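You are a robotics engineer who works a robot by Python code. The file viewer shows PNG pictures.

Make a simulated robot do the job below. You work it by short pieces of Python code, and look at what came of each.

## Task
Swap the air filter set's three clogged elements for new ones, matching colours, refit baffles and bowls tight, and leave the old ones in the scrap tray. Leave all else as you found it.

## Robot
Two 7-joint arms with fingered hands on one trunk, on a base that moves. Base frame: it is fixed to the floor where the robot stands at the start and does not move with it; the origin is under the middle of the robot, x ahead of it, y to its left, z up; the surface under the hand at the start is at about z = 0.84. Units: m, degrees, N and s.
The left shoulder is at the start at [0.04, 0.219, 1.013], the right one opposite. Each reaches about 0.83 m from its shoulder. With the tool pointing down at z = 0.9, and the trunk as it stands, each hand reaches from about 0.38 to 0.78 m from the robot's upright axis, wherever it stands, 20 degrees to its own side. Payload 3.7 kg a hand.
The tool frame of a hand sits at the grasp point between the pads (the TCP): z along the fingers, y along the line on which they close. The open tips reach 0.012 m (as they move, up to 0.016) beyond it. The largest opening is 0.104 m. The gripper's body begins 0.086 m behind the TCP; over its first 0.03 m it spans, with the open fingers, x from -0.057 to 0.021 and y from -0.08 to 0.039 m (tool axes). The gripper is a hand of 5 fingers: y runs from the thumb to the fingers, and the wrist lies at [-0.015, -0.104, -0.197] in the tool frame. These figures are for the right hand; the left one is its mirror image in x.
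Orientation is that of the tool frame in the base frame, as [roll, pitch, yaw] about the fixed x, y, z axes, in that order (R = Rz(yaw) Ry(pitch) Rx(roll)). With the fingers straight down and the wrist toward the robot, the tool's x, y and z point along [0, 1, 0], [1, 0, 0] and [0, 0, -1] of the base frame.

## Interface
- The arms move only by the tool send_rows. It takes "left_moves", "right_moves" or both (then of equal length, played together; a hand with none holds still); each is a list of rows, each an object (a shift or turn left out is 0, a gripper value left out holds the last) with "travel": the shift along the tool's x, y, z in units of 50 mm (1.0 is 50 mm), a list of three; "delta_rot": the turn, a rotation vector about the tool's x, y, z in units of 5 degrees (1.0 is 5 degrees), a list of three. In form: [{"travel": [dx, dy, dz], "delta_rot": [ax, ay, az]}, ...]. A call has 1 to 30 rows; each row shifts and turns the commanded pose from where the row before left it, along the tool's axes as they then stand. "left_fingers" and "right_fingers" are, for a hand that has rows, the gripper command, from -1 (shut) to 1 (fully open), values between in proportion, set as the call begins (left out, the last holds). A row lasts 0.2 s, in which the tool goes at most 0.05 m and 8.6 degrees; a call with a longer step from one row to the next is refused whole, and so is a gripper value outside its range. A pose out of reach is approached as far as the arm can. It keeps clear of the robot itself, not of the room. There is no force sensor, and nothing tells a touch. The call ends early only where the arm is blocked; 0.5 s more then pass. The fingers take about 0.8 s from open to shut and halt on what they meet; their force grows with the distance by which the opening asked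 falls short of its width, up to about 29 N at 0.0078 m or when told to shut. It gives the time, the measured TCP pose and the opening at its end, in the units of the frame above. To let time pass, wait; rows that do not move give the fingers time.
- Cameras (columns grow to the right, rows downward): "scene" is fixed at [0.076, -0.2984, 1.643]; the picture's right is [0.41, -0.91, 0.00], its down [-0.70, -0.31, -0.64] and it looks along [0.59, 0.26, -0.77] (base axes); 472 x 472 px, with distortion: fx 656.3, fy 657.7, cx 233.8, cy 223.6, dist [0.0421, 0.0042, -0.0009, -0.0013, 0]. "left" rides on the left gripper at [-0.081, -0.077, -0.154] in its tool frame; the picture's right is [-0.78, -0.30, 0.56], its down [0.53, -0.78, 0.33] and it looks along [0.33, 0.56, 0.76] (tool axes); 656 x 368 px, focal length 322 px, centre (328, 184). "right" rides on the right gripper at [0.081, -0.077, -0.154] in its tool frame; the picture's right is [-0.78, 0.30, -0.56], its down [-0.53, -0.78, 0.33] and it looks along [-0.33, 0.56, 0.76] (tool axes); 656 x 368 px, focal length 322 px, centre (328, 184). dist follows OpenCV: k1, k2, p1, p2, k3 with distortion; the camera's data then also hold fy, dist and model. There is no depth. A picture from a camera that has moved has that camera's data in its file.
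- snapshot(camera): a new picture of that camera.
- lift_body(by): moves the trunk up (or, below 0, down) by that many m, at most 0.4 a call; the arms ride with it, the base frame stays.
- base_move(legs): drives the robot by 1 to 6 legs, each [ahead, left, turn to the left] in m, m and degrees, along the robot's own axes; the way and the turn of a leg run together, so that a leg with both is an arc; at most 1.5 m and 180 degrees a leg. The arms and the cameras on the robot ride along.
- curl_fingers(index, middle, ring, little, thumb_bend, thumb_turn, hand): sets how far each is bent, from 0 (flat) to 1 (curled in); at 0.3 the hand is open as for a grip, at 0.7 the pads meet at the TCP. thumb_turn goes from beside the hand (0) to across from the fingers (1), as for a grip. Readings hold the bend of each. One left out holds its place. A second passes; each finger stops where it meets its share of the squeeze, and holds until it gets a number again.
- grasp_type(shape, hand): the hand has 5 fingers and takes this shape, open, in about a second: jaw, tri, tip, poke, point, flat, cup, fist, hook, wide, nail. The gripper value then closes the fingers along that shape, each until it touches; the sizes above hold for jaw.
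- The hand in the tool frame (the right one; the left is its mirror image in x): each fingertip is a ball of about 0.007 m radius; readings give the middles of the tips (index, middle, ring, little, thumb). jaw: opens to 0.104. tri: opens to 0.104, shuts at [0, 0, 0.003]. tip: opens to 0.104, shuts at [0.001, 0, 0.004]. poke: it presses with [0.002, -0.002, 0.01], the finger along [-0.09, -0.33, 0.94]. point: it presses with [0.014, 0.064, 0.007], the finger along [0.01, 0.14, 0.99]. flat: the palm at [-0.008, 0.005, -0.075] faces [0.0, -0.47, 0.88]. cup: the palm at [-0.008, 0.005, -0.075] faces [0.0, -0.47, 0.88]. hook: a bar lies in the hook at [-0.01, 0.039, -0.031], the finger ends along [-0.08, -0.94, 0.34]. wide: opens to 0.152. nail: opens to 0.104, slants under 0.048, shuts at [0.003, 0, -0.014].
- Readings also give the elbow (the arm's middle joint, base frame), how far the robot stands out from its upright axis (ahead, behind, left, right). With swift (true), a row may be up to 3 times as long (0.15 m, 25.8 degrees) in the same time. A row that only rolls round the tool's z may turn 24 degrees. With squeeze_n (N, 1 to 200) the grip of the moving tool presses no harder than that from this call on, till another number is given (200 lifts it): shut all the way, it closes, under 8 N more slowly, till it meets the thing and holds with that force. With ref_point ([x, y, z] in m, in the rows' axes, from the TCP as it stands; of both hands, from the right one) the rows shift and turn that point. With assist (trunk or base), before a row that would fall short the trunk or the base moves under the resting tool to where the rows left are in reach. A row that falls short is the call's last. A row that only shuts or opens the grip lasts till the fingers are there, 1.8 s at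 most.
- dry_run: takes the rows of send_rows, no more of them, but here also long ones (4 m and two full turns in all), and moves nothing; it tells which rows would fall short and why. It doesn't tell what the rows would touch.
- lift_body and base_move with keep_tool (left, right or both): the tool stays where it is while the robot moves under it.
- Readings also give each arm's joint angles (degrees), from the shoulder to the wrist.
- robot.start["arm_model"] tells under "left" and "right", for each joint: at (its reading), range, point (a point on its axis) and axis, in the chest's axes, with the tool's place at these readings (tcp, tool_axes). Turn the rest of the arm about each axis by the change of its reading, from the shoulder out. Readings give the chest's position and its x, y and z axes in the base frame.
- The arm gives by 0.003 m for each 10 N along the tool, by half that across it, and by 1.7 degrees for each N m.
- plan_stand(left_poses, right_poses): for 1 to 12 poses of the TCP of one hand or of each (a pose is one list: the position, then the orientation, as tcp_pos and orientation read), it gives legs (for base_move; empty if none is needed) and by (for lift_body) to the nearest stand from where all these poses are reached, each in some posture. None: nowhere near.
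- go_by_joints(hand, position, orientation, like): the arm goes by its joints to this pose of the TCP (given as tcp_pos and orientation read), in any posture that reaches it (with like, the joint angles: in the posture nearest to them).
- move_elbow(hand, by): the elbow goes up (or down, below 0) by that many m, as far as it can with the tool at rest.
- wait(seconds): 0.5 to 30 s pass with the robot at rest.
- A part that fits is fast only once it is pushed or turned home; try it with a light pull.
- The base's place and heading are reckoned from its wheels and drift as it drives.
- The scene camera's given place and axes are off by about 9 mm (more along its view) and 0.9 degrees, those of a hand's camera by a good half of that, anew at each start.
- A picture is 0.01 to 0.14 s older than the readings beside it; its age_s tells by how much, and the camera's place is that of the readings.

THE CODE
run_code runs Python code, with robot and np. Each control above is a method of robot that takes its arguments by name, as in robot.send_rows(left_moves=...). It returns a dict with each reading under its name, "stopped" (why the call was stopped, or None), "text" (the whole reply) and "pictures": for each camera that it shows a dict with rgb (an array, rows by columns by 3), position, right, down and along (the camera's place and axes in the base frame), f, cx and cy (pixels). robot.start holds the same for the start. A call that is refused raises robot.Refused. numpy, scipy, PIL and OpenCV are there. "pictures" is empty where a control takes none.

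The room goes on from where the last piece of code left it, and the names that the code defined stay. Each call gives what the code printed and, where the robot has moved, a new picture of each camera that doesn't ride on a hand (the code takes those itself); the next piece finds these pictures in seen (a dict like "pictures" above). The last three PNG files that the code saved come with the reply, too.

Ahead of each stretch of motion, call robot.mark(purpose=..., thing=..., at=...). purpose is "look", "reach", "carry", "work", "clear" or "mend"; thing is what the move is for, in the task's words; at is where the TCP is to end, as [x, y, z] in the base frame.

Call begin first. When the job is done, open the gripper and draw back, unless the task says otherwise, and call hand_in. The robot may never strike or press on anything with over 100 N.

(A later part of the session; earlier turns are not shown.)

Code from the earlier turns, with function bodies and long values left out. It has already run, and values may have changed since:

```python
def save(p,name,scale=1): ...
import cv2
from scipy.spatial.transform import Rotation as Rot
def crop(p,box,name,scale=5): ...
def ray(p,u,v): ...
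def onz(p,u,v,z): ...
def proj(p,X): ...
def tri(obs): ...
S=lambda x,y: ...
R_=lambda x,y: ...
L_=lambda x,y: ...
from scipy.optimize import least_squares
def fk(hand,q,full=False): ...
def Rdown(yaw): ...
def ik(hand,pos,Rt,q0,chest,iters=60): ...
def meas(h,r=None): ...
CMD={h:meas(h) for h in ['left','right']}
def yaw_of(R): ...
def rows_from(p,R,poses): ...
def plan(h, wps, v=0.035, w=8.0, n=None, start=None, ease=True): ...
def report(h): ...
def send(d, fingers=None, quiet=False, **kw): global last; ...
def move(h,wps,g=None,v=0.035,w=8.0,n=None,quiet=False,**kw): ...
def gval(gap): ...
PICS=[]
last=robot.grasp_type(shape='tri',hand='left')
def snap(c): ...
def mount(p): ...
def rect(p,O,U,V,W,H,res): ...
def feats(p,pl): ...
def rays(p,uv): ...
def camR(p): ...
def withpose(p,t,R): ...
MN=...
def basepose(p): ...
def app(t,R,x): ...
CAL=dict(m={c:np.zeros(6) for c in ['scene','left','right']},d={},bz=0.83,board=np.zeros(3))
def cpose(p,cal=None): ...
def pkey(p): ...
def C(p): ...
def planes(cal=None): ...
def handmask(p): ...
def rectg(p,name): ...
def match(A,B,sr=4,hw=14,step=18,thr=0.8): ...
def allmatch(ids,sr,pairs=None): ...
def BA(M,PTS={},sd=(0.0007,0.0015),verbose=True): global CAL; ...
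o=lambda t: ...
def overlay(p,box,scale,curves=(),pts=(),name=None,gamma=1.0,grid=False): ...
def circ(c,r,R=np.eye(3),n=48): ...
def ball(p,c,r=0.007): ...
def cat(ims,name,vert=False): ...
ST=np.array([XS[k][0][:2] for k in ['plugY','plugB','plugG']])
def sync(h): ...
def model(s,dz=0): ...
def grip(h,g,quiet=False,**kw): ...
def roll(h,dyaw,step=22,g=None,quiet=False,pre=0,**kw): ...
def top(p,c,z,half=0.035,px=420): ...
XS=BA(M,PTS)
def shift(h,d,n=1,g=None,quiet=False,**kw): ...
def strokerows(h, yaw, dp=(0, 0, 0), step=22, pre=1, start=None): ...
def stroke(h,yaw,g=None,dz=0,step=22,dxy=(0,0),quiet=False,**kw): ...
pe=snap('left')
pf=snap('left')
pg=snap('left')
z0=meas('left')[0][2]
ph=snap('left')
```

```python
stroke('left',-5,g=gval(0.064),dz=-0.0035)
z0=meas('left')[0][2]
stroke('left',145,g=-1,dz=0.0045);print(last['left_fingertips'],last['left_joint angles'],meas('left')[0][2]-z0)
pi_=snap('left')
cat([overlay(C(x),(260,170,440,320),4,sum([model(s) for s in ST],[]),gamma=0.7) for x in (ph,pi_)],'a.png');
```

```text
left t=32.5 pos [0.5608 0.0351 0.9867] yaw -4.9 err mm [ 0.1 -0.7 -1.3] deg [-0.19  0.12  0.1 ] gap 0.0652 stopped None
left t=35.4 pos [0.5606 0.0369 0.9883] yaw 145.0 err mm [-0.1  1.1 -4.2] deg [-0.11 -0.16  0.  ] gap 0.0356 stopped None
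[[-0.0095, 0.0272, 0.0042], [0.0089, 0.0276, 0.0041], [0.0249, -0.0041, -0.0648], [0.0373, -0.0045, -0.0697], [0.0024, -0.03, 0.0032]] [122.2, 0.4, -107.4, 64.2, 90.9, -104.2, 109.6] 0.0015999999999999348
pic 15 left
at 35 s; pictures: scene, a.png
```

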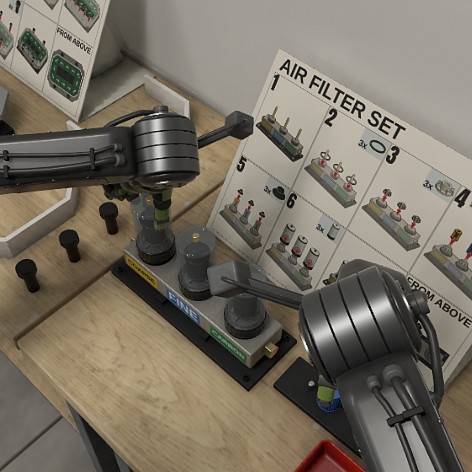

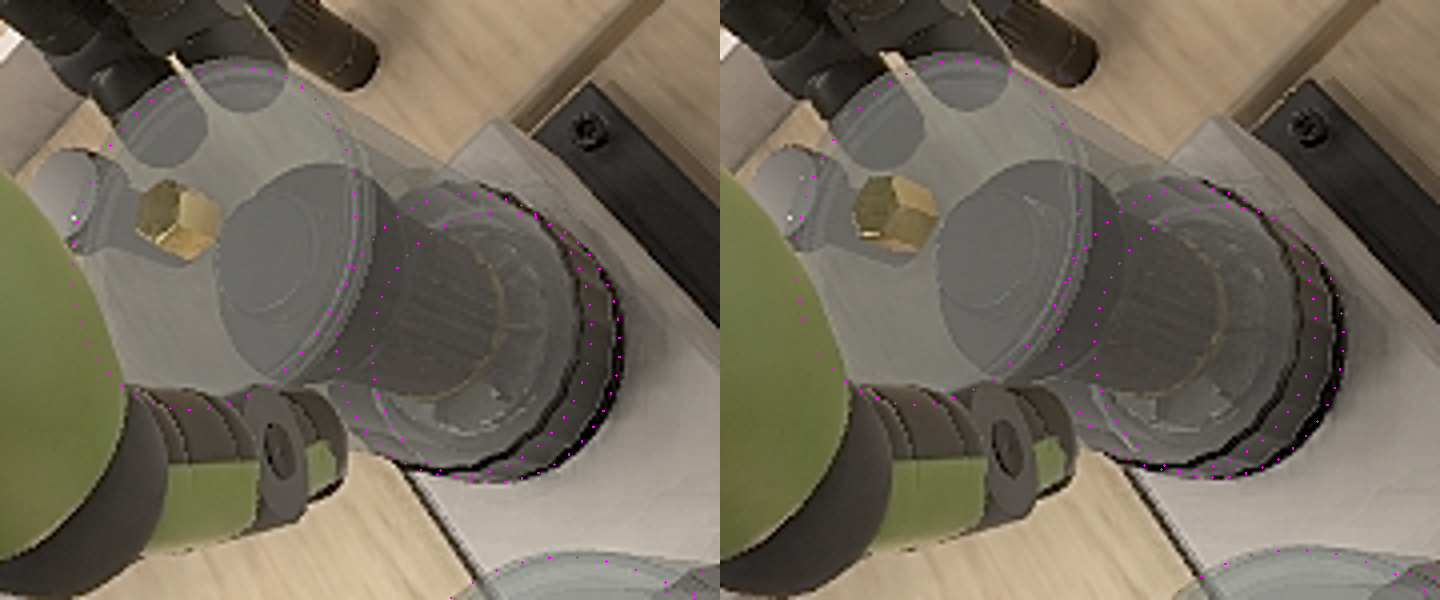

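```python
GC={}
def G(i,name):
    if (i,name) not in GC: GC[(i,name)]=rectg(PICS[i],name)
    return GC[(i,name)]
REF=[0,1,2,3,4,9]
def localize(p,refs=None,verbose=True,srs=(6,3)):
    refs=[r for r in (refs or REF) if r!=p['id']];pl=planes();CAL['d'].pop(p['id'],None)
    for sr in srs:
        Xs=[];ds=[];cnt={}
        for name in ['board','bench']:
            B=rectg(p,name);O,U,V=pl[name][:3];n=np.cross(U,V)
            for r in refs:
                m=match(G(r,name),B,sr,thr=0.8 if name=='board' else 0.72,step=14)
                if len(m)==0: continue
                t,R=cpose(PICS[r]);d=rays(PICS[r],m[:,:2])@R.T
                Xs.append(t+d*(((O-t)@n)/(d@n))[:,None]);ds.append(rays(p,m[:,2:]));cnt[name]=cnt.get(name,0)+len(m)
        if not Xs: print('no matches');return C(p)
        X=np.vstack(Xs);D=np.vstack(ds);t0,R0=app(*basepose(p),CAL['m'][p['cam']])
        def res(x,det=False):
            t,R=app(t0,R0,x);Y=(X-t)@R;e=(Y[:,:2]/Y[:,2:]-D[:,:2])*p['f'];en=np.linalg.norm(e,axis=1,keepdims=True)/0.3+1e-9
            if det: return np.median(en)*0.3
            return np.r_[(e/0.3*np.sqrt(np.log1p(en**2))/en).ravel()*min(1,np.sqrt(100/len(e))),x/np.repeat([0.001,0.002],3)]
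        s=least_squares(res,CAL['d'].get(p['id'],np.zeros(6)),x_scale=0.001);CAL['d'][p['id']]=s.x
    if verbose: print('loc',p['id'],cnt,'med %.2f'%res(s.x,True),(s.x[:3]*1000).round(1),np.degrees(s.x[3:]).round(2))
    return C(p)
def axisz(q,u,v,s):
    o,d=ray(q,u,v);k=((s-o[:2])@d[:2])/(d[:2]@d[:2]);X=o+k*d;return X[2],(X[:2]-s)*1000
ST=np.array([XS[k][0][:2] for k in ['plugY','plugB','plugG']])
print(axisz(C(6),200+345/3.5,60+563/3.5,ST[0]))
for i,(x,y) in {9:(147,207),11:(153,210),12:(153,207),14:(156,212),15:(153,207)}.items():
    q=localize(PICS[i]) if i!=9 else C(9);print(i,axisz(q,260+x/4,170+y/4,ST[0]))
```

```text
(np.float64(1.0058343280498738), array([0.3408, 0.3896]))
9 (np.float64(1.0083242822222682), array([-0.6213, -0.2754]))
loc 11 {'board': 152, 'bench': 90} med 0.12 [-0.3 -0.4  0.3] [0.11 0.06 0.07]
11 (np.float64(1.009429402889383), array([-0.7097, -0.1108]))
loc 12 {'board': 155, 'bench': 90} med 0.11 [-0.  -1.   0.4] [-0.01  0.03  0.02]
12 (np.float64(1.010204720153707), array([-0.7342, -0.1119]))
loc 14 {'board': 157, 'bench': 88} med 0.12 [-0.6  0.6 -0.1] [-0.01 -0.   -0.  ]
14 (np.float64(1.0113038739361406), array([-0.4176, -0.0655]))
loc 15 {'board': 158, 'bench': 87} med 0.11 [ 0.1  0.3 -0.6] [ 0.01 -0.08 -0.08]
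15 (np.float64(1.0121338453213595), array([-0.4378, -0.0668]))
at 35 s; pictures: none, as the robot has not moved
```

```python
tot=755
for k in range(2):
    stroke('left',-5,g=gval(0.064),dz=-0.0035)
    z0=meas('left')[0][2]
    stroke('left',145,g=-1,dz=0.0045);tot+=150;rise=meas('left')[0][2]-z0;print(tot,rise)
    pj=snap('left')
    if rise>0.0032: break
cat([overlay(C(x),(260,170,440,320),4,sum([model(s) for s in ST],[]),gamma=0.7) for x in (pi_,pj)],'a.png');
```

```text
left t=38.3 pos [0.561  0.0341 0.9878] yaw -5.1 err mm [ 0.3 -1.7 -1.2] deg [-0.19  0.12 -0.1 ] gap 0.062 stopped None
left t=41.2 pos [0.5593 0.036  0.991 ] yaw 145.2 err mm [-1.4  0.2 -2.5] deg [-0.17 -0.25  0.2 ] gap 0.036 stopped None
905 0.0031999999999999806
pic 16 left
left t=44.1 pos [0.5609 0.0345 0.9896] yaw -5.3 err mm [ 0.2 -1.3 -0.4] deg [-0.48  0.24 -0.3 ] gap 0.0627 stopped None
left t=47.2 pos [0.56   0.035  0.9903] yaw 145.3 err mm [-0.7 -0.8 -4.2] deg [ 0.25 -0.17  0.3 ] gap 0.0359 stopped None
1055 0.0006999999999999229
pic 17 left
at 47 s; pictures: scene, a.png
```

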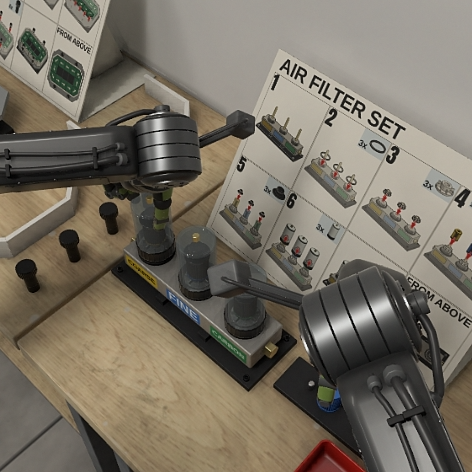

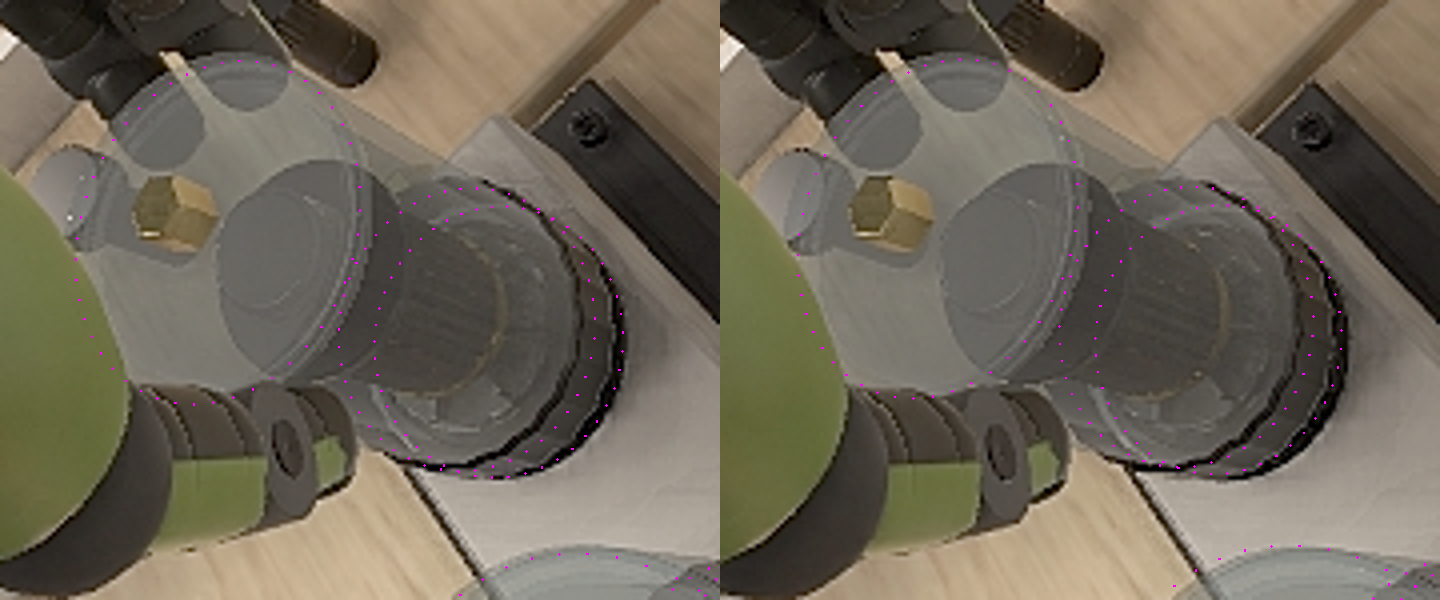

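```python
def plugpx(q,X,r=16):
    u,v=proj(q,X);x0,y0=int(u)-r,int(v)-r
    a=cv2.resize(np.asarray(q['rgb']).astype(np.uint8)[y0:y0+2*r,x0:x0+2*r],None,fx=4,fy=4,interpolation=cv2.INTER_CUBIC).astype(float)
    m=((a[...,0]-a[...,2])/(a[...,0]+8)>0.27)&(a[...,0]>a[...,1]*0.98)
    n,lab,st,ce=cv2.connectedComponentsWithStats(cv2.morphologyEx(m.astype(np.uint8),cv2.MORPH_CLOSE,np.ones((5,5))))
    if n<2: return None
    k=1+np.argmin([np.linalg.norm(ce[i]-4*r)+(1000 if st[i,4]<600 else 0) for i in range(1,n)])
    hull=cv2.convexHull(np.argwhere(lab==k)[:,::-1].astype(np.int32));mo=cv2.moments(hull)
    return x0+(mo['m10']/mo['m00']+0.5)/4,y0+(mo['m01']/mo['m00']+0.5)/4,mo['m00']/16
for i in [6,8,9,11,12,14,15,16,17]:
    q=C(i) if i in CAL['d'] else localize(PICS[i])
    u,v,A=plugpx(q,[*ST[0],1.006]);print(i,round(A),axisz(q,u,v,ST[0]),PICS[i]['tcp'][0], q['position']-PICS[i]['tcp'][1]@MN['left'][0])
```

```text
6 315 (np.float64(1.0024382468943334), array([-0.0043, -0.0048])) [0.5607 0.0359 0.9832] [0.5599 0.0454 0.9849]
8 329 (np.float64(1.0029895159492093), array([0.0294, 0.1477])) [0.561  0.0361 0.9834] [0.5557 0.0438 0.985 ]
9 343 (np.float64(1.0042681437175929), array([-0.1779, -0.078 ])) [0.5603 0.0363 0.9841] [0.5573 0.0273 0.9859]
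11 317 (np.float64(1.0046614576431119), array([-0.2129, -0.0323])) [0.5598 0.036  0.9862] [0.5549 0.0287 0.9877]
12 335 (np.float64(1.0055178338049868), array([-0.3031, -0.045 ])) [0.5591 0.036  0.9867] [0.5548 0.0289 0.9882]
14 324 (np.float64(1.0062114964084081), array([-0.373 , -0.0584])) [0.5617 0.0363 0.9889] [0.5557 0.0287 0.9905]
15 329 (np.float64(1.0071774505529583), array([-0.158 , -0.0237])) [0.5606 0.0369 0.9883] [0.5552 0.0286 0.9901]
loc 16 {'board': 159, 'bench': 91} med 0.11 [ 0.3 -0.6  1. ] [ 0.06 -0.11 -0.01]
16 330 (np.float64(1.007905116531746), array([-0.5312, -0.0811])) [0.5593 0.036  0.991 ] [0.5549 0.0289 0.9918]
loc 17 {'board': 155, 'bench': 89} med 0.10 [-0.4 -0.4  0.8] [ 0.13 -0.01  0.11]
17 326 (np.float64(1.008810894162884), array([-0.2272, -0.0346])) [0.56   0.035  0.9903] [0.555  0.0282 0.9915]
at 47 s; pictures: none, as the robot has not moved
```

```python
def plugz(s,z,p=None):
    q=localize(p or snap('left'),verbose=False);u,v,A=plugpx(q,[*s,z]);return axisz(q,u,v,s)[0]
zp=1.0088
for k in range(3):
    stroke('left',-15,g=gval(0.064),dz=-0.0035)
    stroke('left',155,g=-1,dz=0.0044);tot+=170
    z=plugz(ST[0],zp+0.001);print(tot,z,z-zp,last['left_joint angles']);d=z-zp;zp=z
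    if d>0.0022 or last['stopped']: break
overlay(C(PICS[-1]),(260,170,440,320),5,sum([model(s) for s in ST],[]),gamma=0.7,name='a.png');
```

```text
left t=50.2 pos [0.5616 0.034  0.9905] yaw -15.1 err mm [ 0.9 -1.8 -0.5] deg [-0.31  0.39 -0.1 ] gap 0.0637 stopped None
left t=53.7 pos [0.5612 0.0365 0.9958] yaw 155.3 err mm [0.5 0.7 0.4] deg [ 0.01 -0.22  0.3 ] gap 0.0374 stopped None
pic 18 left
1225 1.0122345677025524 0.00343456770255246 [120.3, -3.7, -106.2, 55.2, 90.7, -110.8, 113.8]
at 54 s; pictures: scene, a.png
```

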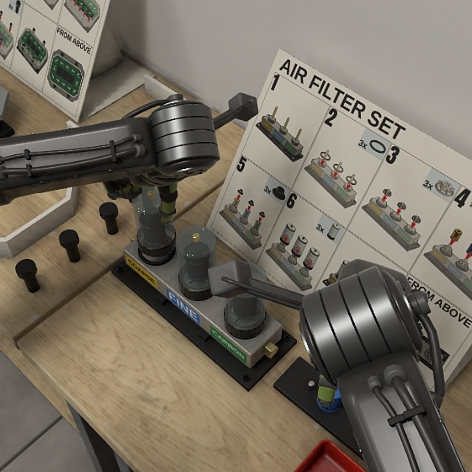

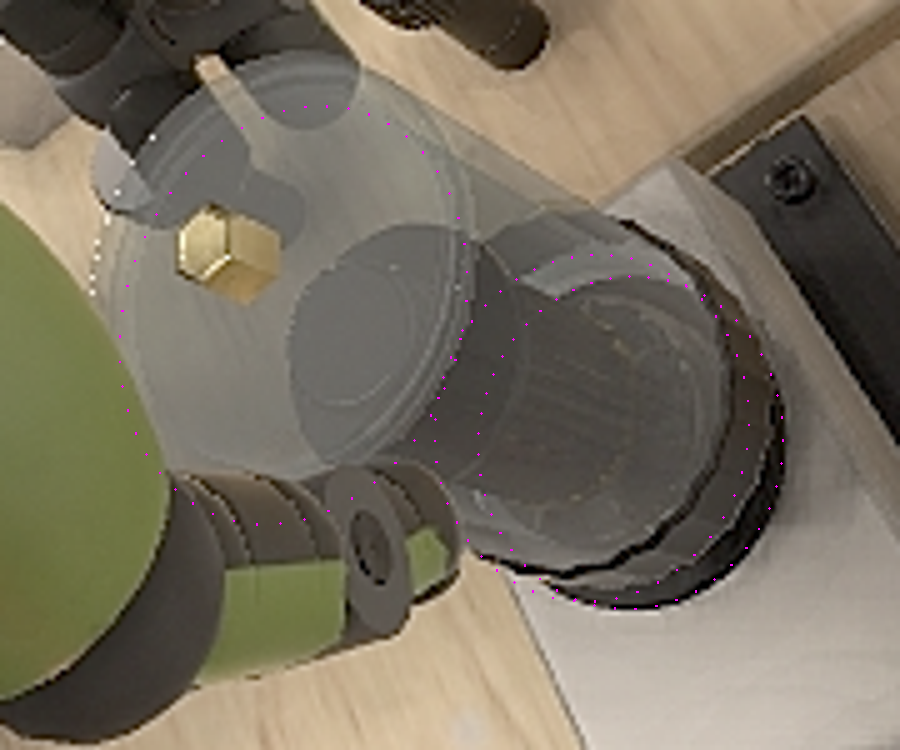

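```python
def ridge_fit(q,circs,base,x0=None,prior=(0.004,0.004,0.002,0.05,0.05),sr=3.0,iters=5,verbose=True):
    # circs: (dz, r, mode, half-angle about the direction to the camera). pose: position of the base point + tilt
    g=cv2.GaussianBlur(np.log(cv2.cvtColor(np.asarray(q['rgb']).astype(np.uint8),cv2.COLOR_RGB2GRAY).astype(np.float32)+12),(0,0),0.6)
    from scipy.ndimage import map_coordinates
    base=np.array(base,float);a0=np.arctan2(*(q['position']-base)[1::-1])
    def pts(x,c,da=0):
        a=a0+np.radians(np.linspace(c[3][0],c[3][1],c[4] if len(c)>4 else 40))+da
        R=Rot.from_rotvec([x[3],x[4],0]).as_matrix()
        return proj(q,base+x[:3]+np.c_[c[1]*np.cos(a),c[1]*np.sin(a),np.full(len(a),c[0])]@R.T)
    x=np.zeros(5) if x0 is None else np.array(x0,float)
    for it in range(iters):
        obs=[];s=np.arange(-sr,sr+0.01,0.2)
        for c in circs:
            u=pts(x,c);t=pts(x,c,0.01)-u;t/=np.linalg.norm(t,axis=1,keepdims=True);n=np.c_[-t[:,1],t[:,0]]
            ctr=pts(x,(c[0],0,0,c[3],len(u)));n*=np.sign(np.sum((u-ctr)*n,1))[:,None]
            Q=u[:,None]+s[None,:,None]*n[:,None];I=lambda Q:map_coordinates(g,[Q[...,1]-0.5,Q[...,0]-0.5],order=1,mode='nearest')
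            o=n[:,None]
            sc={'dark':lambda:(I(Q+1.5*o)+I(Q-1.5*o))/2-I(Q),'bright':lambda:I(Q)-(I(Q+1.5*o)+I(Q-1.5*o))/2,'up':lambda:I(Q+0.7*o)-I(Q-0.7*o),'down':lambda:I(Q-0.7*o)-I(Q+0.7*o),'any':lambda:np.abs(I(Q+0.7*o)-I(Q-0.7*o))}[c[2]]()
            k=sc.argmax(1);w=sc.max(1);w=np.clip(w/max(np.percentile(w,70),1e-6),0,1)*((k>0)&(k<len(s)-1))
            obs.append((Q[np.arange(len(k)),k],n,w))
        def res(x): return np.r_[np.concatenate([np.sum((pts(x,c)-o)*n,1)*w/0.4 for c,(o,n,w) in zip(circs,obs)]),x/np.array(prior)]
        x=least_squares(res,x,loss='cauchy',x_scale=prior).x;sr=max(1.6,sr*0.75)
    if verbose: print('fit mm',(x[:3]*1000).round(1),'tilt',np.degrees(x[3:]).round(2),'med px',[round(float(np.median(np.abs(np.sum((pts(x,c)-o)*n,1)))),2) for c,(o,n,w) in zip(circs,obs)])
    return x
def curves(base,x,circs):
    R=Rot.from_rotvec([x[3],x[4],0]).as_matrix();return [circ(np.array(base)+x[:3]+R[:,2]*c[0],c[1],R) for c in circs]
ims=[]
for i,dz in [(6,0),(15,0.0043),(18,0.0093)]:
    ims.append(overlay(C(i),(260,170,440,320),4,[circ([*ST[0],0.9975+dz],0.0243),circ([*ST[0],0.9135+dz],0.0255),circ([*ST[0],0.9005+dz],0.0265)],gamma=0.6))
cat(ims[:2],'a.png');ims[2].save('b.png')
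```

```text
at 54 s; pictures: a.png, b.png
```

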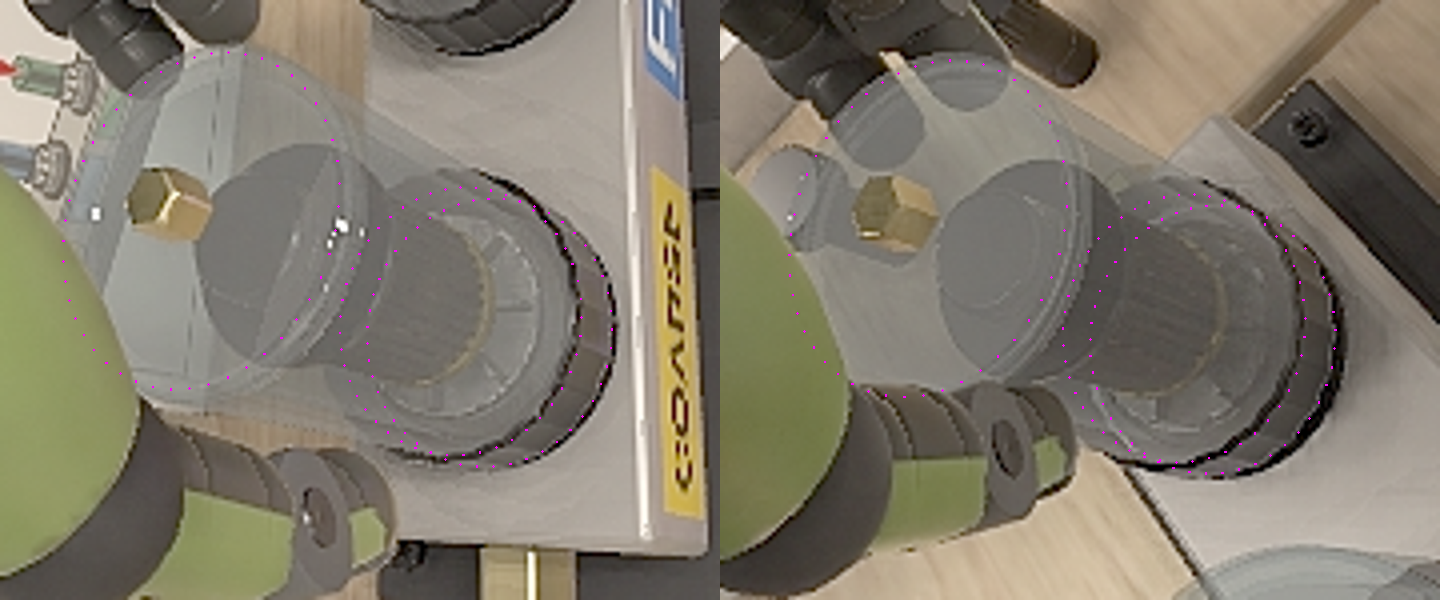

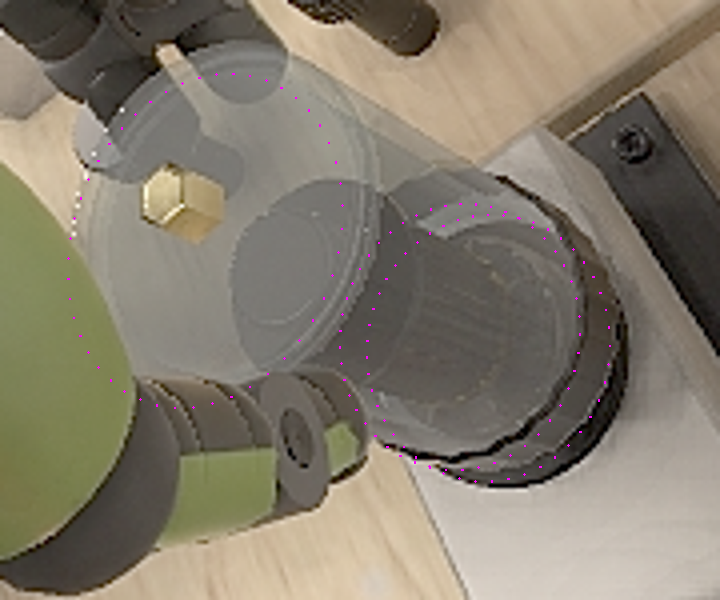

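```python
print(last['left_fingertips'],last['left_finger_gap'])
# calibrate the bowl's circles on the seated fine bowl and the seated coarse bowl
def fitcircle(views,z,r,mode,ang=(-80,80),sr=2.5,freexy=False):
    from scipy.ndimage import map_coordinates
    x=np.array([z,r,0,0.])
    def pts(x,q,s,da=0,rr=1):
        a=np.arctan2(*(q['position'][:2]-s)[::-1])+np.radians(np.linspace(*ang,50))+da
        return proj(q,np.c_[s[0]+x[2]+rr*x[1]*np.cos(a),s[1]+x[3]+rr*x[1]*np.sin(a),np.full(50,x[0])])
    for it in range(5):
        obs=[];ss=np.arange(-sr,sr+.01,0.2)
        for q,s in views:
            g=cv2.GaussianBlur(np.log(cv2.cvtColor(np.asarray(q['rgb']).astype(np.uint8),cv2.COLOR_RGB2GRAY).astype(np.float32)+12),(0,0),0.6)
            u=pts(x,q,s);t=pts(x,q,s,0.01)-u;t/=np.linalg.norm(t,axis=1,keepdims=True);n=np.c_[-t[:,1],t[:,0]];n*=np.sign(np.sum((u-pts(x,q,s,0,0))*n,1))[:,None]
            Q=u[:,None]+ss[None,:,None]*n[:,None];I=lambda Q:map_coordinates(g,[Q[...,1]-0.5,Q[...,0]-0.5],order=1,mode='nearest');o=n[:,None]
            sc={'dark':lambda:(I(Q+1.5*o)+I(Q-1.5*o))/2-I(Q),'bright':lambda:I(Q)-(I(Q+1.5*o)+I(Q-1.5*o))/2,'up':lambda:I(Q+0.7*o)-I(Q-0.7*o),'down':lambda:I(Q-0.7*o)-I(Q+0.7*o),'any':lambda:np.abs(I(Q+0.7*o)-I(Q-0.7*o))}[mode]()
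            k=sc.argmax(1);w=sc.max(1);w=np.clip(w/max(np.percentile(w,70),1e-6),0,1)*((k>0)&(k<len(ss)-1));obs.append((Q[np.arange(50),k],n,w))
        res=lambda x:np.r_[np.concatenate([np.sum((pts(x,q,s)-o)*n,1)*w/0.4 for (q,s),(o,n,w) in zip(views,obs)]),x[2:]/(0.003 if freexy else 1e-6)]
        sol=least_squares(res,x,loss='cauchy',x_scale=0.001);x=sol.x
    return x.round(5),round(float(np.median(np.abs(sol.fun))*0.4),2)
V=[(C(i),ST[k]) for i,k in [(3,0),(3,1),(3,2),(4,0),(4,1),(6,0),(6,1),(8,1),(2,1),(2,2)]]
print(fitcircle(V,0.9135,0.0255,'dark',freexy=True));print(fitcircle(V,0.9005,0.026,'up',freexy=True));print(fitcircle(V,0.9965,0.025,'any',(100,260),freexy=True))
```

```text
[[-0.0085, 0.0298, 0.0037], [0.0093, 0.0268, 0.0042], [0.025, -0.0041, -0.0657], [0.037, -0.0056, -0.0718], [-0.0012, -0.0294, 0.0034]] 0.0374
(array([ 0.9196,  0.0268, -0.    ,  0.0001]), 0.21)
(array([ 0.8997,  0.0271, -0.0001,  0.0002]), 0.11)
(array([ 0.9972,  0.0257,  0.0003, -0.0003]), 0.23)
at 54 s; pictures: none, as the robot has not moved
```

```python
BOWL=[(0.0199,0.0268,'dark',(-85,85)),(0.0,0.027,'up',(-70,70)),(0.0975,0.0255,'any',(100,260))]
q=C(18);base=[*ST[0],0.8997+0.009]
print(axisz(q,*plugpx(q,[*ST[0],1.012])[:2],ST[0]))
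# coarse search, then refine
ims=[]
for x0 in [[-0.002,0.003,0.001,0,0],[0,0.004,0.001,0,0]]:
    x=ridge_fit(q,[BOWL[0],BOWL[2],(0.0,0.027,'up',(0,70))],base,x0=x0,sr=4,prior=(0.006,0.006,0.002,0.05,0.05))
    ims.append(overlay(q,(260,170,440,320),4,curves(base,x,BOWL),gamma=0.6))
cat(ims,'a.png');
```

```text
(np.float64(1.012282278132236), array([3.2095, 1.0357]))
fit mm [ 4.7 -3.2 32.2] tilt [16.53  4.28] med px [1.17, 0.77, 0.34]
fit mm [ 4.3  1.4 21.4] tilt [13.06  2.64] med px [1.28, 0.78, 0.23]
at 54 s; pictures: a.png
```

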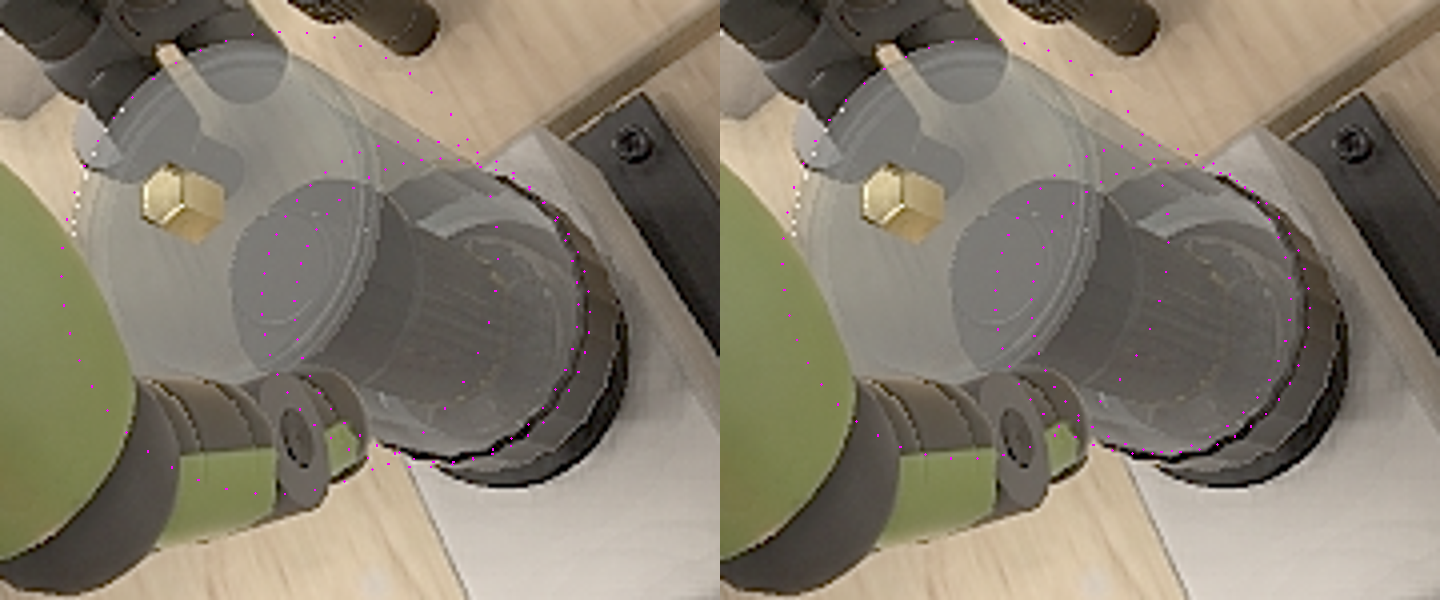

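```python
from scipy.ndimage import map_coordinates
def rob(e): 
    a=np.abs(e)+1e-9;return e*np.sqrt(np.log1p(a*a))/a
def ridge_fit(q,circs,base,x0=None,prior=(0.004,0.004,0.002,0.05,0.05),sr=3.0,iters=5,verbose=True,points=(),xp=None):
    g=cv2.GaussianBlur(np.log(cv2.cvtColor(np.asarray(q['rgb']).astype(np.uint8),cv2.COLOR_RGB2GRAY).astype(np.float32)+12),(0,0),0.6)
    base=np.array(base,float);a0=np.arctan2(*(q['position']-base)[1::-1]);N=40
    def pts(x,c,da=0):
        a=a0+np.radians(np.linspace(c[3][0],c[3][1],N))+da
        R=Rot.from_rotvec([x[3],x[4],0]).as_matrix()
        return proj(q,base+x[:3]+np.c_[c[1]*np.cos(a),c[1]*np.sin(a),np.full(len(a),c[0])]@R.T)
    x=np.zeros(5) if x0 is None else np.array(x0,float);xp=np.zeros(5) if xp is None else np.array(xp)
    for it in range(iters):
        obs=[];s=np.arange(-sr,sr+0.01,0.2)
        for c in circs:
            u=pts(x,c);t=pts(x,c,0.01)-u;t/=np.linalg.norm(t,axis=1,keepdims=True);n=np.c_[-t[:,1],t[:,0]]
            ctr=pts(x,(c[0],0,0,c[3]));n*=np.sign(np.sum((u-ctr)*n,1))[:,None]
            Q=u[:,None]+s[None,:,None]*n[:,None];I=lambda Q:map_coordinates(g,[Q[...,1]-0.5,Q[...,0]-0.5],order=1,mode='nearest')
            o=n[:,None]
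            sc={'dark':lambda:(I(Q+1.5*o)+I(Q-1.5*o))/2-I(Q),'bright':lambda:I(Q)-(I(Q+1.5*o)+I(Q-1.5*o))/2,'up':lambda:I(Q+0.7*o)-I(Q-0.7*o),'down':lambda:I(Q-0.7*o)-I(Q+0.7*o),'any':lambda:np.abs(I(Q+0.7*o)-I(Q-0.7*o))}[c[2]]()
            k=sc.argmax(1);w=sc.max(1);w=np.clip(w/max(np.percentile(w,70),1e-6),0,1)*((k>0)&(k<len(s)-1))
            obs.append((Q[np.arange(len(k)),k],n,w))
        def res(x): return np.r_[np.concatenate([0.5*rob(np.sum((pts(x,c)-o)*n,1)/0.4)*w for c,(o,n,w) in zip(circs,obs)]+[(pts(x,(dz,0,0,(0,0)))[0]-np.array(uv))/0.4 for dz,uv in points]),(x-xp)/np.array(prior)]
        x=least_squares(res,x,x_scale=prior).x;sr=max(1.6,sr*0.75)
    if verbose: print('fit mm',(x[:3]*1000).round(1),'tilt',np.degrees(x[3:]).round(2),'med px',[round(float(np.median(np.abs(np.sum((pts(x,c)-o)*n,1)))),2) for c,(o,n,w) in zip(circs,obs)])
    return x
ims=[]
for i,z,x0 in [(17,0.0059,[0,0,0,0,0]),(18,0.0105,[0.0039,-0.0018,0.001,0,0])]:
    q=C(i);base=[*ST[0],0.8997+z]
    x=ridge_fit(q,[BOWL[0],BOWL[2]],base,x0=x0,xp=x0,sr=3,prior=(0.004,0.004,0.002,0.03,0.03),points=[(0.1032,plugpx(q,[*ST[0],1.003+z])[:2])])
    ims.append(overlay(q,(260,170,440,320),4,curves(base,x,BOWL),gamma=0.6))
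cat(ims,'a.png');
```

```text
fit mm [-0.3 -0.1  0.8] tilt [0.35 0.14] med px [0.2, 0.4]
fit mm [ 3.7 -0.2  1.4] tilt [0.49 0.08] med px [0.21, 0.39]
at 54 s; pictures: a.png
```

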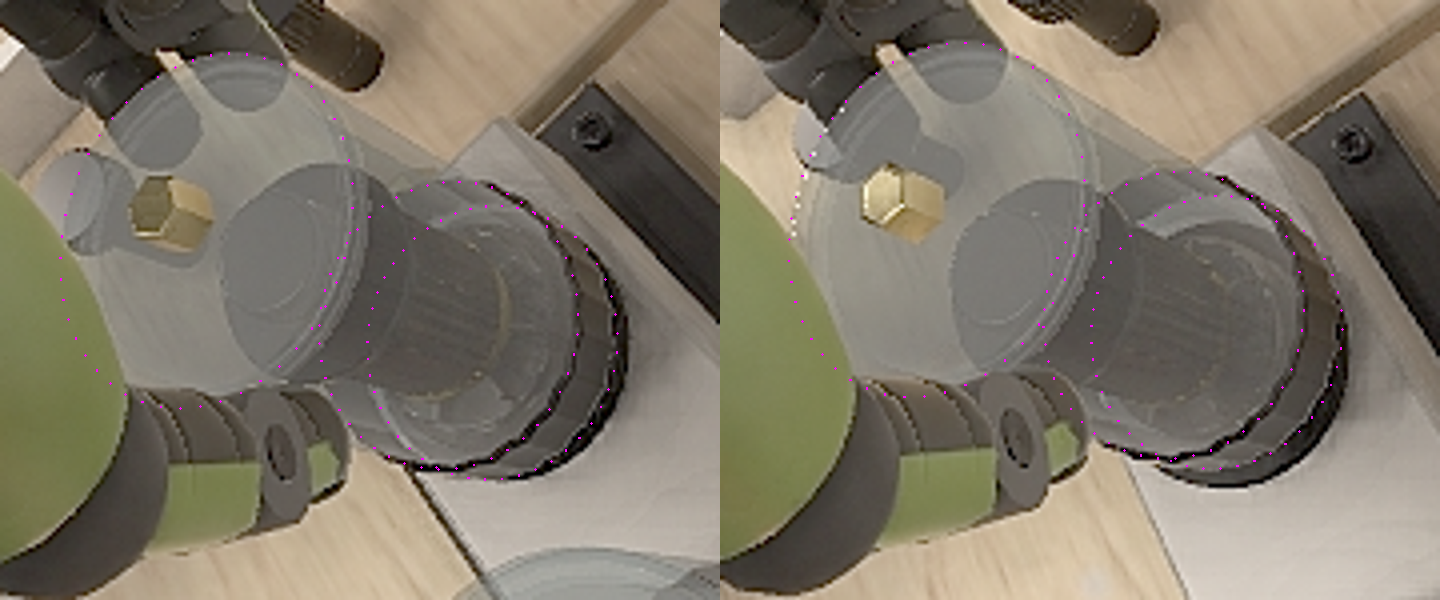

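```python
u_=(ST[2]-ST[0])/np.linalg.norm(ST[2]-ST[0]);f_=np.array([u_[1],-u_[0]]);print(u_,f_)
BZ=CAL['bz']
for nm,(x,y) in dict(FL=(45,820),F=(360,1130),trayc=(780,1058),platec=(598,935),bl=(290,630)).items():
    X=onz(C(0),x/2.4,y/2.4,BZ);print(nm,X,(X[:2]-ST[0])@u_,(X[:2]-ST[0])@f_)
PARK=[ST[k]+0.125*f_ for k in range(3)];PARK[0]=PARK[0]+0.005*u_;print(PARK)
def tcp_for(X,yaw,off): return np.array(X)-Rdown(yaw)@off
def objpath(h,wps,off,v=0.03,w=8.0,n=None):
    # plan in terms of the held thing's point (off = its place in the tool frame)
    p,R=CMD[h];rows,(pe,Re)=plan(h,wps,v,w,n,start=(p+R@off,R))
    poses=[];pp,RR=p+R@off,R
    for r in rows:
        pp=pp+RR@np.array(r['travel'])*0.05;RR=RR@Rot.from_rotvec(np.radians(np.array(r['delta_rot'])*5)).as_matrix();poses.append((pp-RR@off,RR))
    return rows_from(p,R,poses),poses[-1]
bb=np.array([*ST[0],0.8997+0.0105])+x[:3]-[0,0,0.0008]
off=CMD['left'][1].T@(bb-CMD['left'][0]);print(off)
d=objpath('left',[([*ST[0],0.922],152),([*ST[0],0.96],135),([*(ST[0]+0.001*f_),0.992],120),([*(ST[0]+0.06*f_),0.995],100),([*(PARK[0]-0.005*f_),0.94],75),([*PARK[0],0.855],70)],off)
print(len(d[0]),robot.dry_run(left_moves=d[0])['text'])
```

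```text
[-0.3449 -0.9386] [-0.9386  0.3449]
FL [0.3803 0.1623 0.8425] -0.056662883953738905 0.21266107587192523
F [ 0.295  -0.0882  0.8425] 0.20789276179839247 0.20625742954133236
trayc [ 0.4143 -0.2719  0.8425] 0.33921209752118886 0.030967926344719055
platec [ 0.44   -0.1586  0.8425] 0.22392399400769003 0.045963888800686074
bl [0.5549 0.1008 0.8425] -0.05910498926655023 0.027558527791348573
[array([0.4413, 0.0742]), array([ 0.4134, -0.0021]), array([ 0.3838, -0.0823])]
Traceback (most recent call last):
  File "code31", line 15, in <module>
    bb=np.array([*ST[0],0.8997+0.0105])+x[:3]-[0,0,0.0008]
                                        ~^^^^
TypeError: 'int' object is not subscriptable
at 54 s; pictures: none, as the robot has not moved
```

```python
bb=np.array([*ST[0],0.8997+0.0105])+[0.0039,-0.0003,0.0006]
off=CMD['left'][1].T@(bb-CMD['left'][0]);print(off)
d=objpath('left',[([*ST[0],0.922],152),([*ST[0],0.96],135),([*(ST[0]+0.001*f_),0.992],120),([*(ST[0]+0.06*f_),0.995],100),([*(PARK[0]-0.005*f_),0.94],75),([*PARK[0],0.855],70)],off)
print(len(d[0]),robot.dry_run(left_moves=d[0])['text'])
def trace(h,d,off=np.zeros(3)):
    pp,RR=CMD[h]
    for r in d[0]:
        pp=pp+RR@np.array(r.get('travel',[0,0,0]))*0.05;RR=RR@Rot.from_rotvec(np.radians(np.array(r.get('delta_rot',[0,0,0]))*5)).as_matrix();print(pp+RR@off,round(yaw_of(RR)))
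trace('left',d,off)
```

```text
[-0.0033  0.0012  0.0846]
14 every row is in reach
left fingertips at the last pose, as now bent (base frame): [[0.466, 0.058, 0.935], [0.47, 0.077, 0.935], [0.446, 0.102, 1.004], [0.448, 0.113, 1.01], [0.414, 0.085, 0.936]]
[0.5603 0.0358 0.9264] 150
[0.5603 0.0358 0.9445] 143
[0.5603 0.0358 0.9607] 135
[0.56   0.0359 0.9814] 127
[0.559  0.0363 0.9923] 119
[0.5412 0.0431 0.9941] 111
[0.5133 0.0534 0.9949] 103
[0.4909 0.0603 0.9918] 95
[0.4679 0.0666 0.9759] 87
[0.4504 0.0712 0.9531] 79
[0.4448 0.0729 0.93  ] 74
[0.4426 0.0737 0.9026] 73
[0.4414 0.0741 0.8706] 71
[0.4413 0.0742 0.855 ] 70
at 54 s; pictures: scene
```

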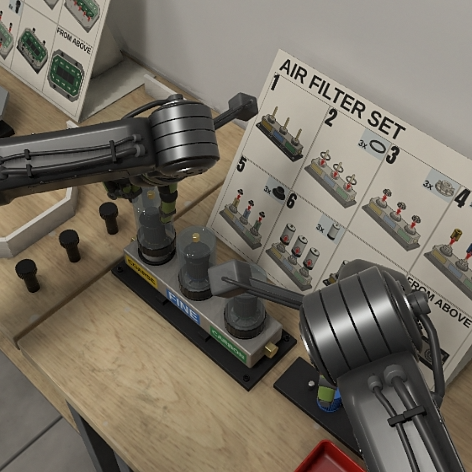

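```python
robot.mark(purpose='carry',thing='coarse bowl',at=list(tcp_for([*PARK[0],BZ],70,off)))
d=objpath('left',[([*ST[0],0.922],152),([*ST[0],0.96],135),([*(ST[0]+0.001*f_),0.994],120),([*(ST[0]+0.06*f_),0.997],100),([*(PARK[0]-0.005*f_),0.94],75),([*PARK[0],0.849],70)],off,v=0.028)
send({'left':d});print(last['left_fingertips'])
p=snap('left');q=localize(p,refs=REF+[6,8])
def fitbowl(q,base,name='a.png',prior=(0.003,0.003,0.002,0.03,0.03),sr=4):
    base=np.array(base,float)
    x=ridge_fit(q,[BOWL[0],BOWL[2]],base,sr=sr,prior=prior,points=[(0.1032,plugpx(q,base+[0,0,0.1032])[:2])])
    if name: overlay(q,(200,120,520,368),3.5,curves(base,x,BOWL),gamma=0.7,name=name)
    return base+x[:3],x[3:]
print(fitbowl(q,[*PARK[0],0.849]))
```

```text
left t=57.0 pos [0.4402 0.0771 0.9319] yaw 70.4 err mm [-1.1 -0.6 -1.7] deg [-0.03  0.22  0.4 ] gap 0.0372 stopped None
[[-0.0085, 0.0298, 0.0037], [0.0079, 0.0259, 0.0033], [0.025, -0.0041, -0.0657], [0.037, -0.0056, -0.0718], [-0.0012, -0.0294, 0.0034]]
pic 19 left
loc 19 {'board': 33, 'bench': 322} med 0.10 [-0.4  0.1  0.6] [-0.02 -0.04  0.07]
fit mm [-2.1  1.1 -0.2] tilt [ 0.42 -0.4 ] med px [0.23, 0.37]
(array([0.4392, 0.0753, 0.8488]), array([ 0.0073, -0.007 ]))
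at 57 s; pictures: scene, a.png
```

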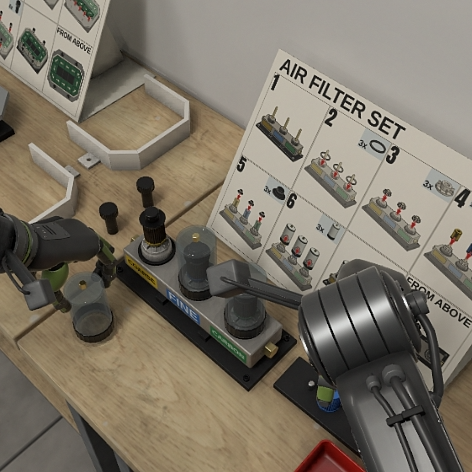

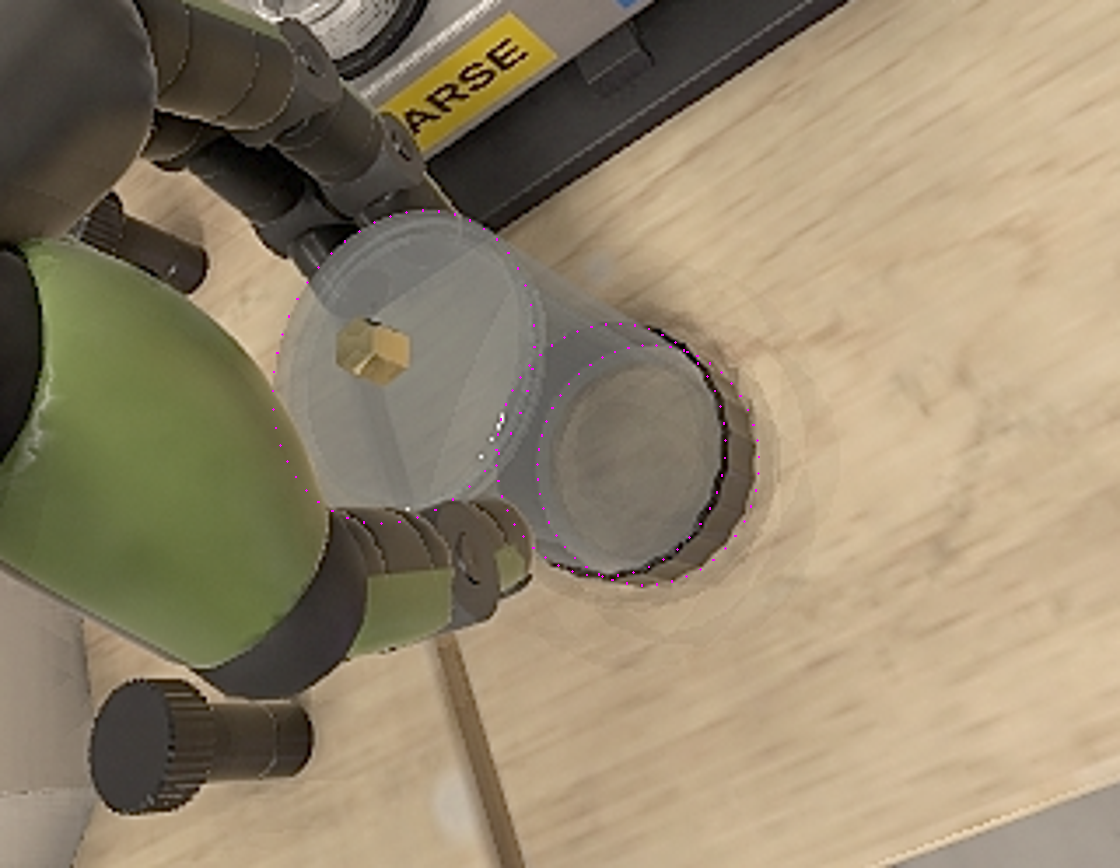

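```python
shift('left',[0,0,-0.0068],2)
robot.mark(purpose='clear',thing='coarse bowl',at=list(CMD['left'][0]))
grip('left',gval(0.07))
p=snap('left');q=localize(p,refs=REF+[6,8])
B0,_=fitbowl(q,[0.4392,0.0753,BZ]);print(B0)
BP={0:B0}
p0=CMD['left'][0]
d=plan('left',[(p0+[0,0,0.035],66),([0.452,0.055,1.02],45),([0.51,-0.02,1.03],0),([*ST[1],1.015],-18),([*ST[1],0.984],-20)],v=0.035)
rows=d[0]+strokerows('left',160,start=d[1],pre=0)[0]
print(len(d[0]),len(rows),robot.dry_run(left_moves=rows)['text'])
```

```text
left t=57.8 pos [0.4408 0.0763 0.9243] yaw 70.4 err mm [-0.5 -1.4 -2.5] deg [0.01 0.32 0.4 ] gap 0.0372 stopped None
left t=59.3 pos [0.4403 0.0773 0.9258] yaw 70.4 err mm [-1.  -0.4 -1. ] deg [-0.03  0.22  0.4 ] gap 0.0718 stopped None
pic 20 left
loc 20 {'board': 27, 'bench': 316} med 0.11 [-0.3 -0.1  0.9] [-0.03 -0.04  0.04]
fit mm [-0.1  1.6 -1.3] tilt [ 0.38 -0.86] med px [0.22, 0.43]
[0.4391 0.0769 0.8412]
13 22 every row is in reach
left fingertips at the last pose, as now bent (base frame): [[0.553, -0.009, 0.979], [0.538, -0.003, 0.979], [0.505, -0.044, 1.039], [0.494, -0.042, 1.045], [0.517, -0.086, 0.98]]
at 59 s; pictures: scene, a.png
```

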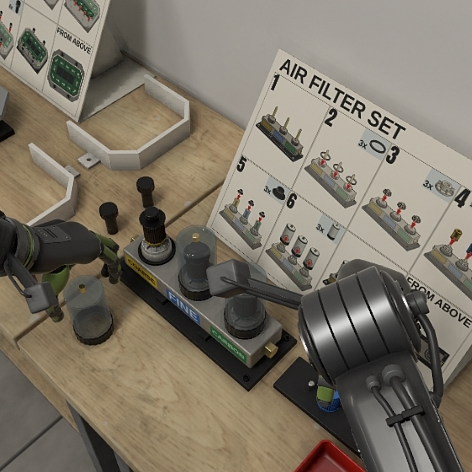

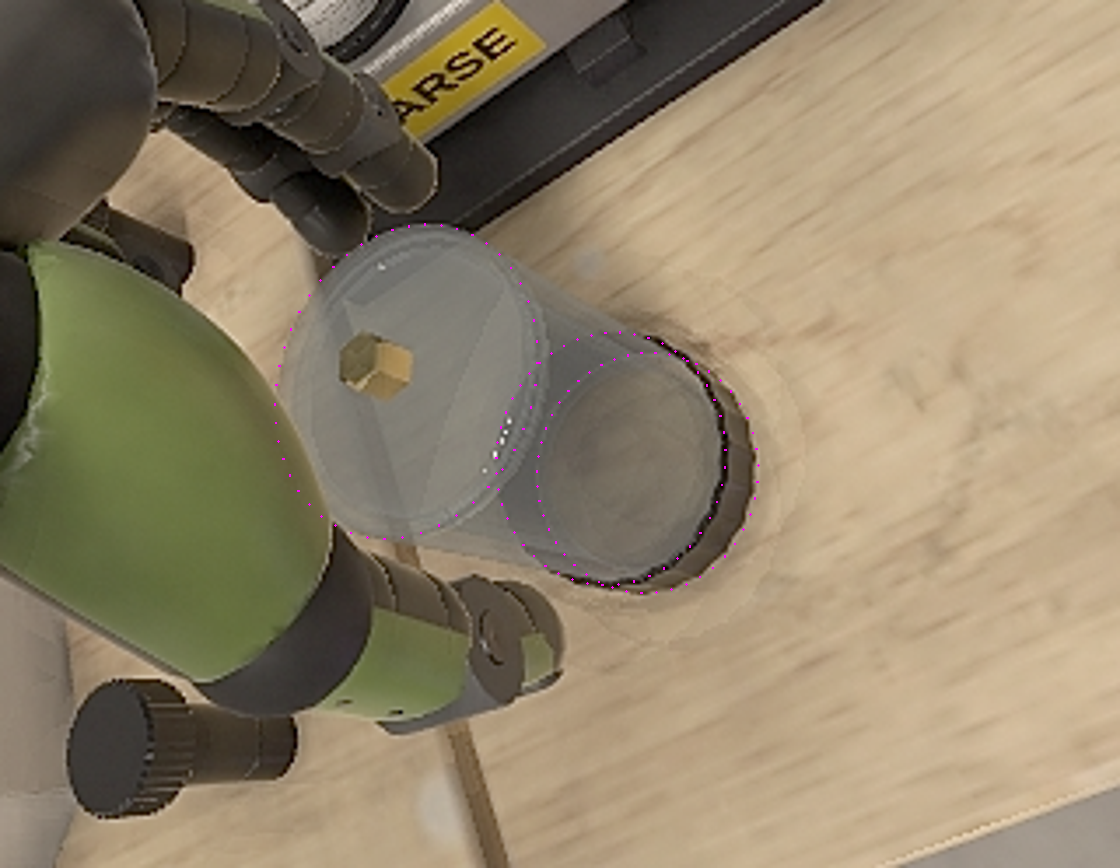

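```python
q2=C(2)
for nm,(x_,y_,z_) in dict(blue=(120+570/5,170+328/5,0.89),yellow=(120+826/5,170+622/5,0.89),pin1=(120+437/5,170+263/5,0.8655),pin2=(120+677/5,170+519/5,0.8655),pin3=(120+900/5,170+750/5,0.8655),trayc=(120+460/5,170+628/5,0.865),tray2=(120+60/5,170+985/5,0.865),tray3=(120+730/5,170+905/5,0.865)).items():
    X=onz(q2,x_,y_,z_);print(nm,X,((X[:2]-ST[0])@u_).round(4),((X[:2]-ST[0])@f_).round(4))
chest=np.array([0.0097,-0.0012,1.0125])
qa=np.array(last['right_joint angles'])
qb=np.array([90,10,60,80,-50,-100,-55.])
for nm,q0 in [('now',qa),('other',qb),('other2',np.array([90,10,-60,80,50,-100,55.]))]:
    print(nm,fk('right',q0)[0])
    for X in [[*ST[0],0.945],[*ST[0],1.03],[*ST[2],0.945],[0.45,-0.26,0.88],[0.41,-0.39,0.88],[0.33,-0.33,0.88]]:
        ok=[]
        for y in range(60,200,15):
            q,e=ik('right',X,Rdown(y),q0,chest,150)
            if e<1e-3 and (q[1]>90)==(q0[1]>90): ok.append(y)
        print('  ',np.round(X,3),ok)
```

```text
blue [ 0.4619 -0.2606  0.89  ] 0.3122 -0.0098
yellow [ 0.4315 -0.3425  0.89  ] 0.3995 -0.0095
pin1 [ 0.4687 -0.2323  0.8655] 0.2832 -0.0065
pin2 [ 0.4432 -0.3087  0.8655] 0.3637 -0.0089
pin3 [ 0.4193 -0.3837  0.8655] 0.4424 -0.0123
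trayc [ 0.4026 -0.275   0.865 ] 0.3461 0.0409
tray2 [ 0.3227 -0.2404  0.865 ] 0.3411 0.1278
tray3 [ 0.3752 -0.3565  0.865 ] 0.432 0.0385
now [ 0.3953 -0.2649  0.0723]
   [0.56  0.036 0.945] []
   [0.56  0.036 1.03 ] []
   [ 0.501 -0.125  0.945] [90, 105, 120, 135, 150, 165, 180]
   [ 0.45 -0.26  0.88] [60, 75, 90, 105, 120, 135, 150, 165, 180, 195]
   [ 0.41 -0.39  0.88] [60, 75, 90, 135, 150, 165, 180, 195]
   [ 0.33 -0.33  0.88] [180, 195]
other [ 0.4703 -0.5734 -0.04  ]
   [0.56  0.036 0.945] [60, 105, 120, 135, 150, 165]
   [0.56  0.036 1.03 ] [60, 75, 90, 105, 120, 135, 150]
   [ 0.501 -0.125  0.945] []
   [ 0.45 -0.26  0.88] [120, 135, 150, 165, 180, 195]
   [ 0.41 -0.39  0.88] [60, 75, 90, 105, 120, 135, 150, 165, 180, 195]
   [ 0.33 -0.33  0.88] [120, 135, 150, 165, 180, 195]
other2 [ 0.5644 -0.0048 -0.0391]
   [0.56  0.036 0.945] [60, 75, 90, 105, 120, 135, 150, 165, 180, 195]
   [0.56  0.036 1.03 ] [60, 75, 90, 105, 120, 135, 150, 165, 180]
   [ 0.501 -0.125  0.945] [60, 75, 90, 105, 120, 135, 150, 165, 180, 195]
   [ 0.45 -0.26  0.88] [60, 75, 90, 105, 120, 135, 150, 165, 180, 195]
   [ 0.41 -0.39  0.88] [60, 75, 135, 150, 165, 180, 195]
   [ 0.33 -0.33  0.88] [180, 195]
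at 59 s; pictures: none, as the robot has not moved
```

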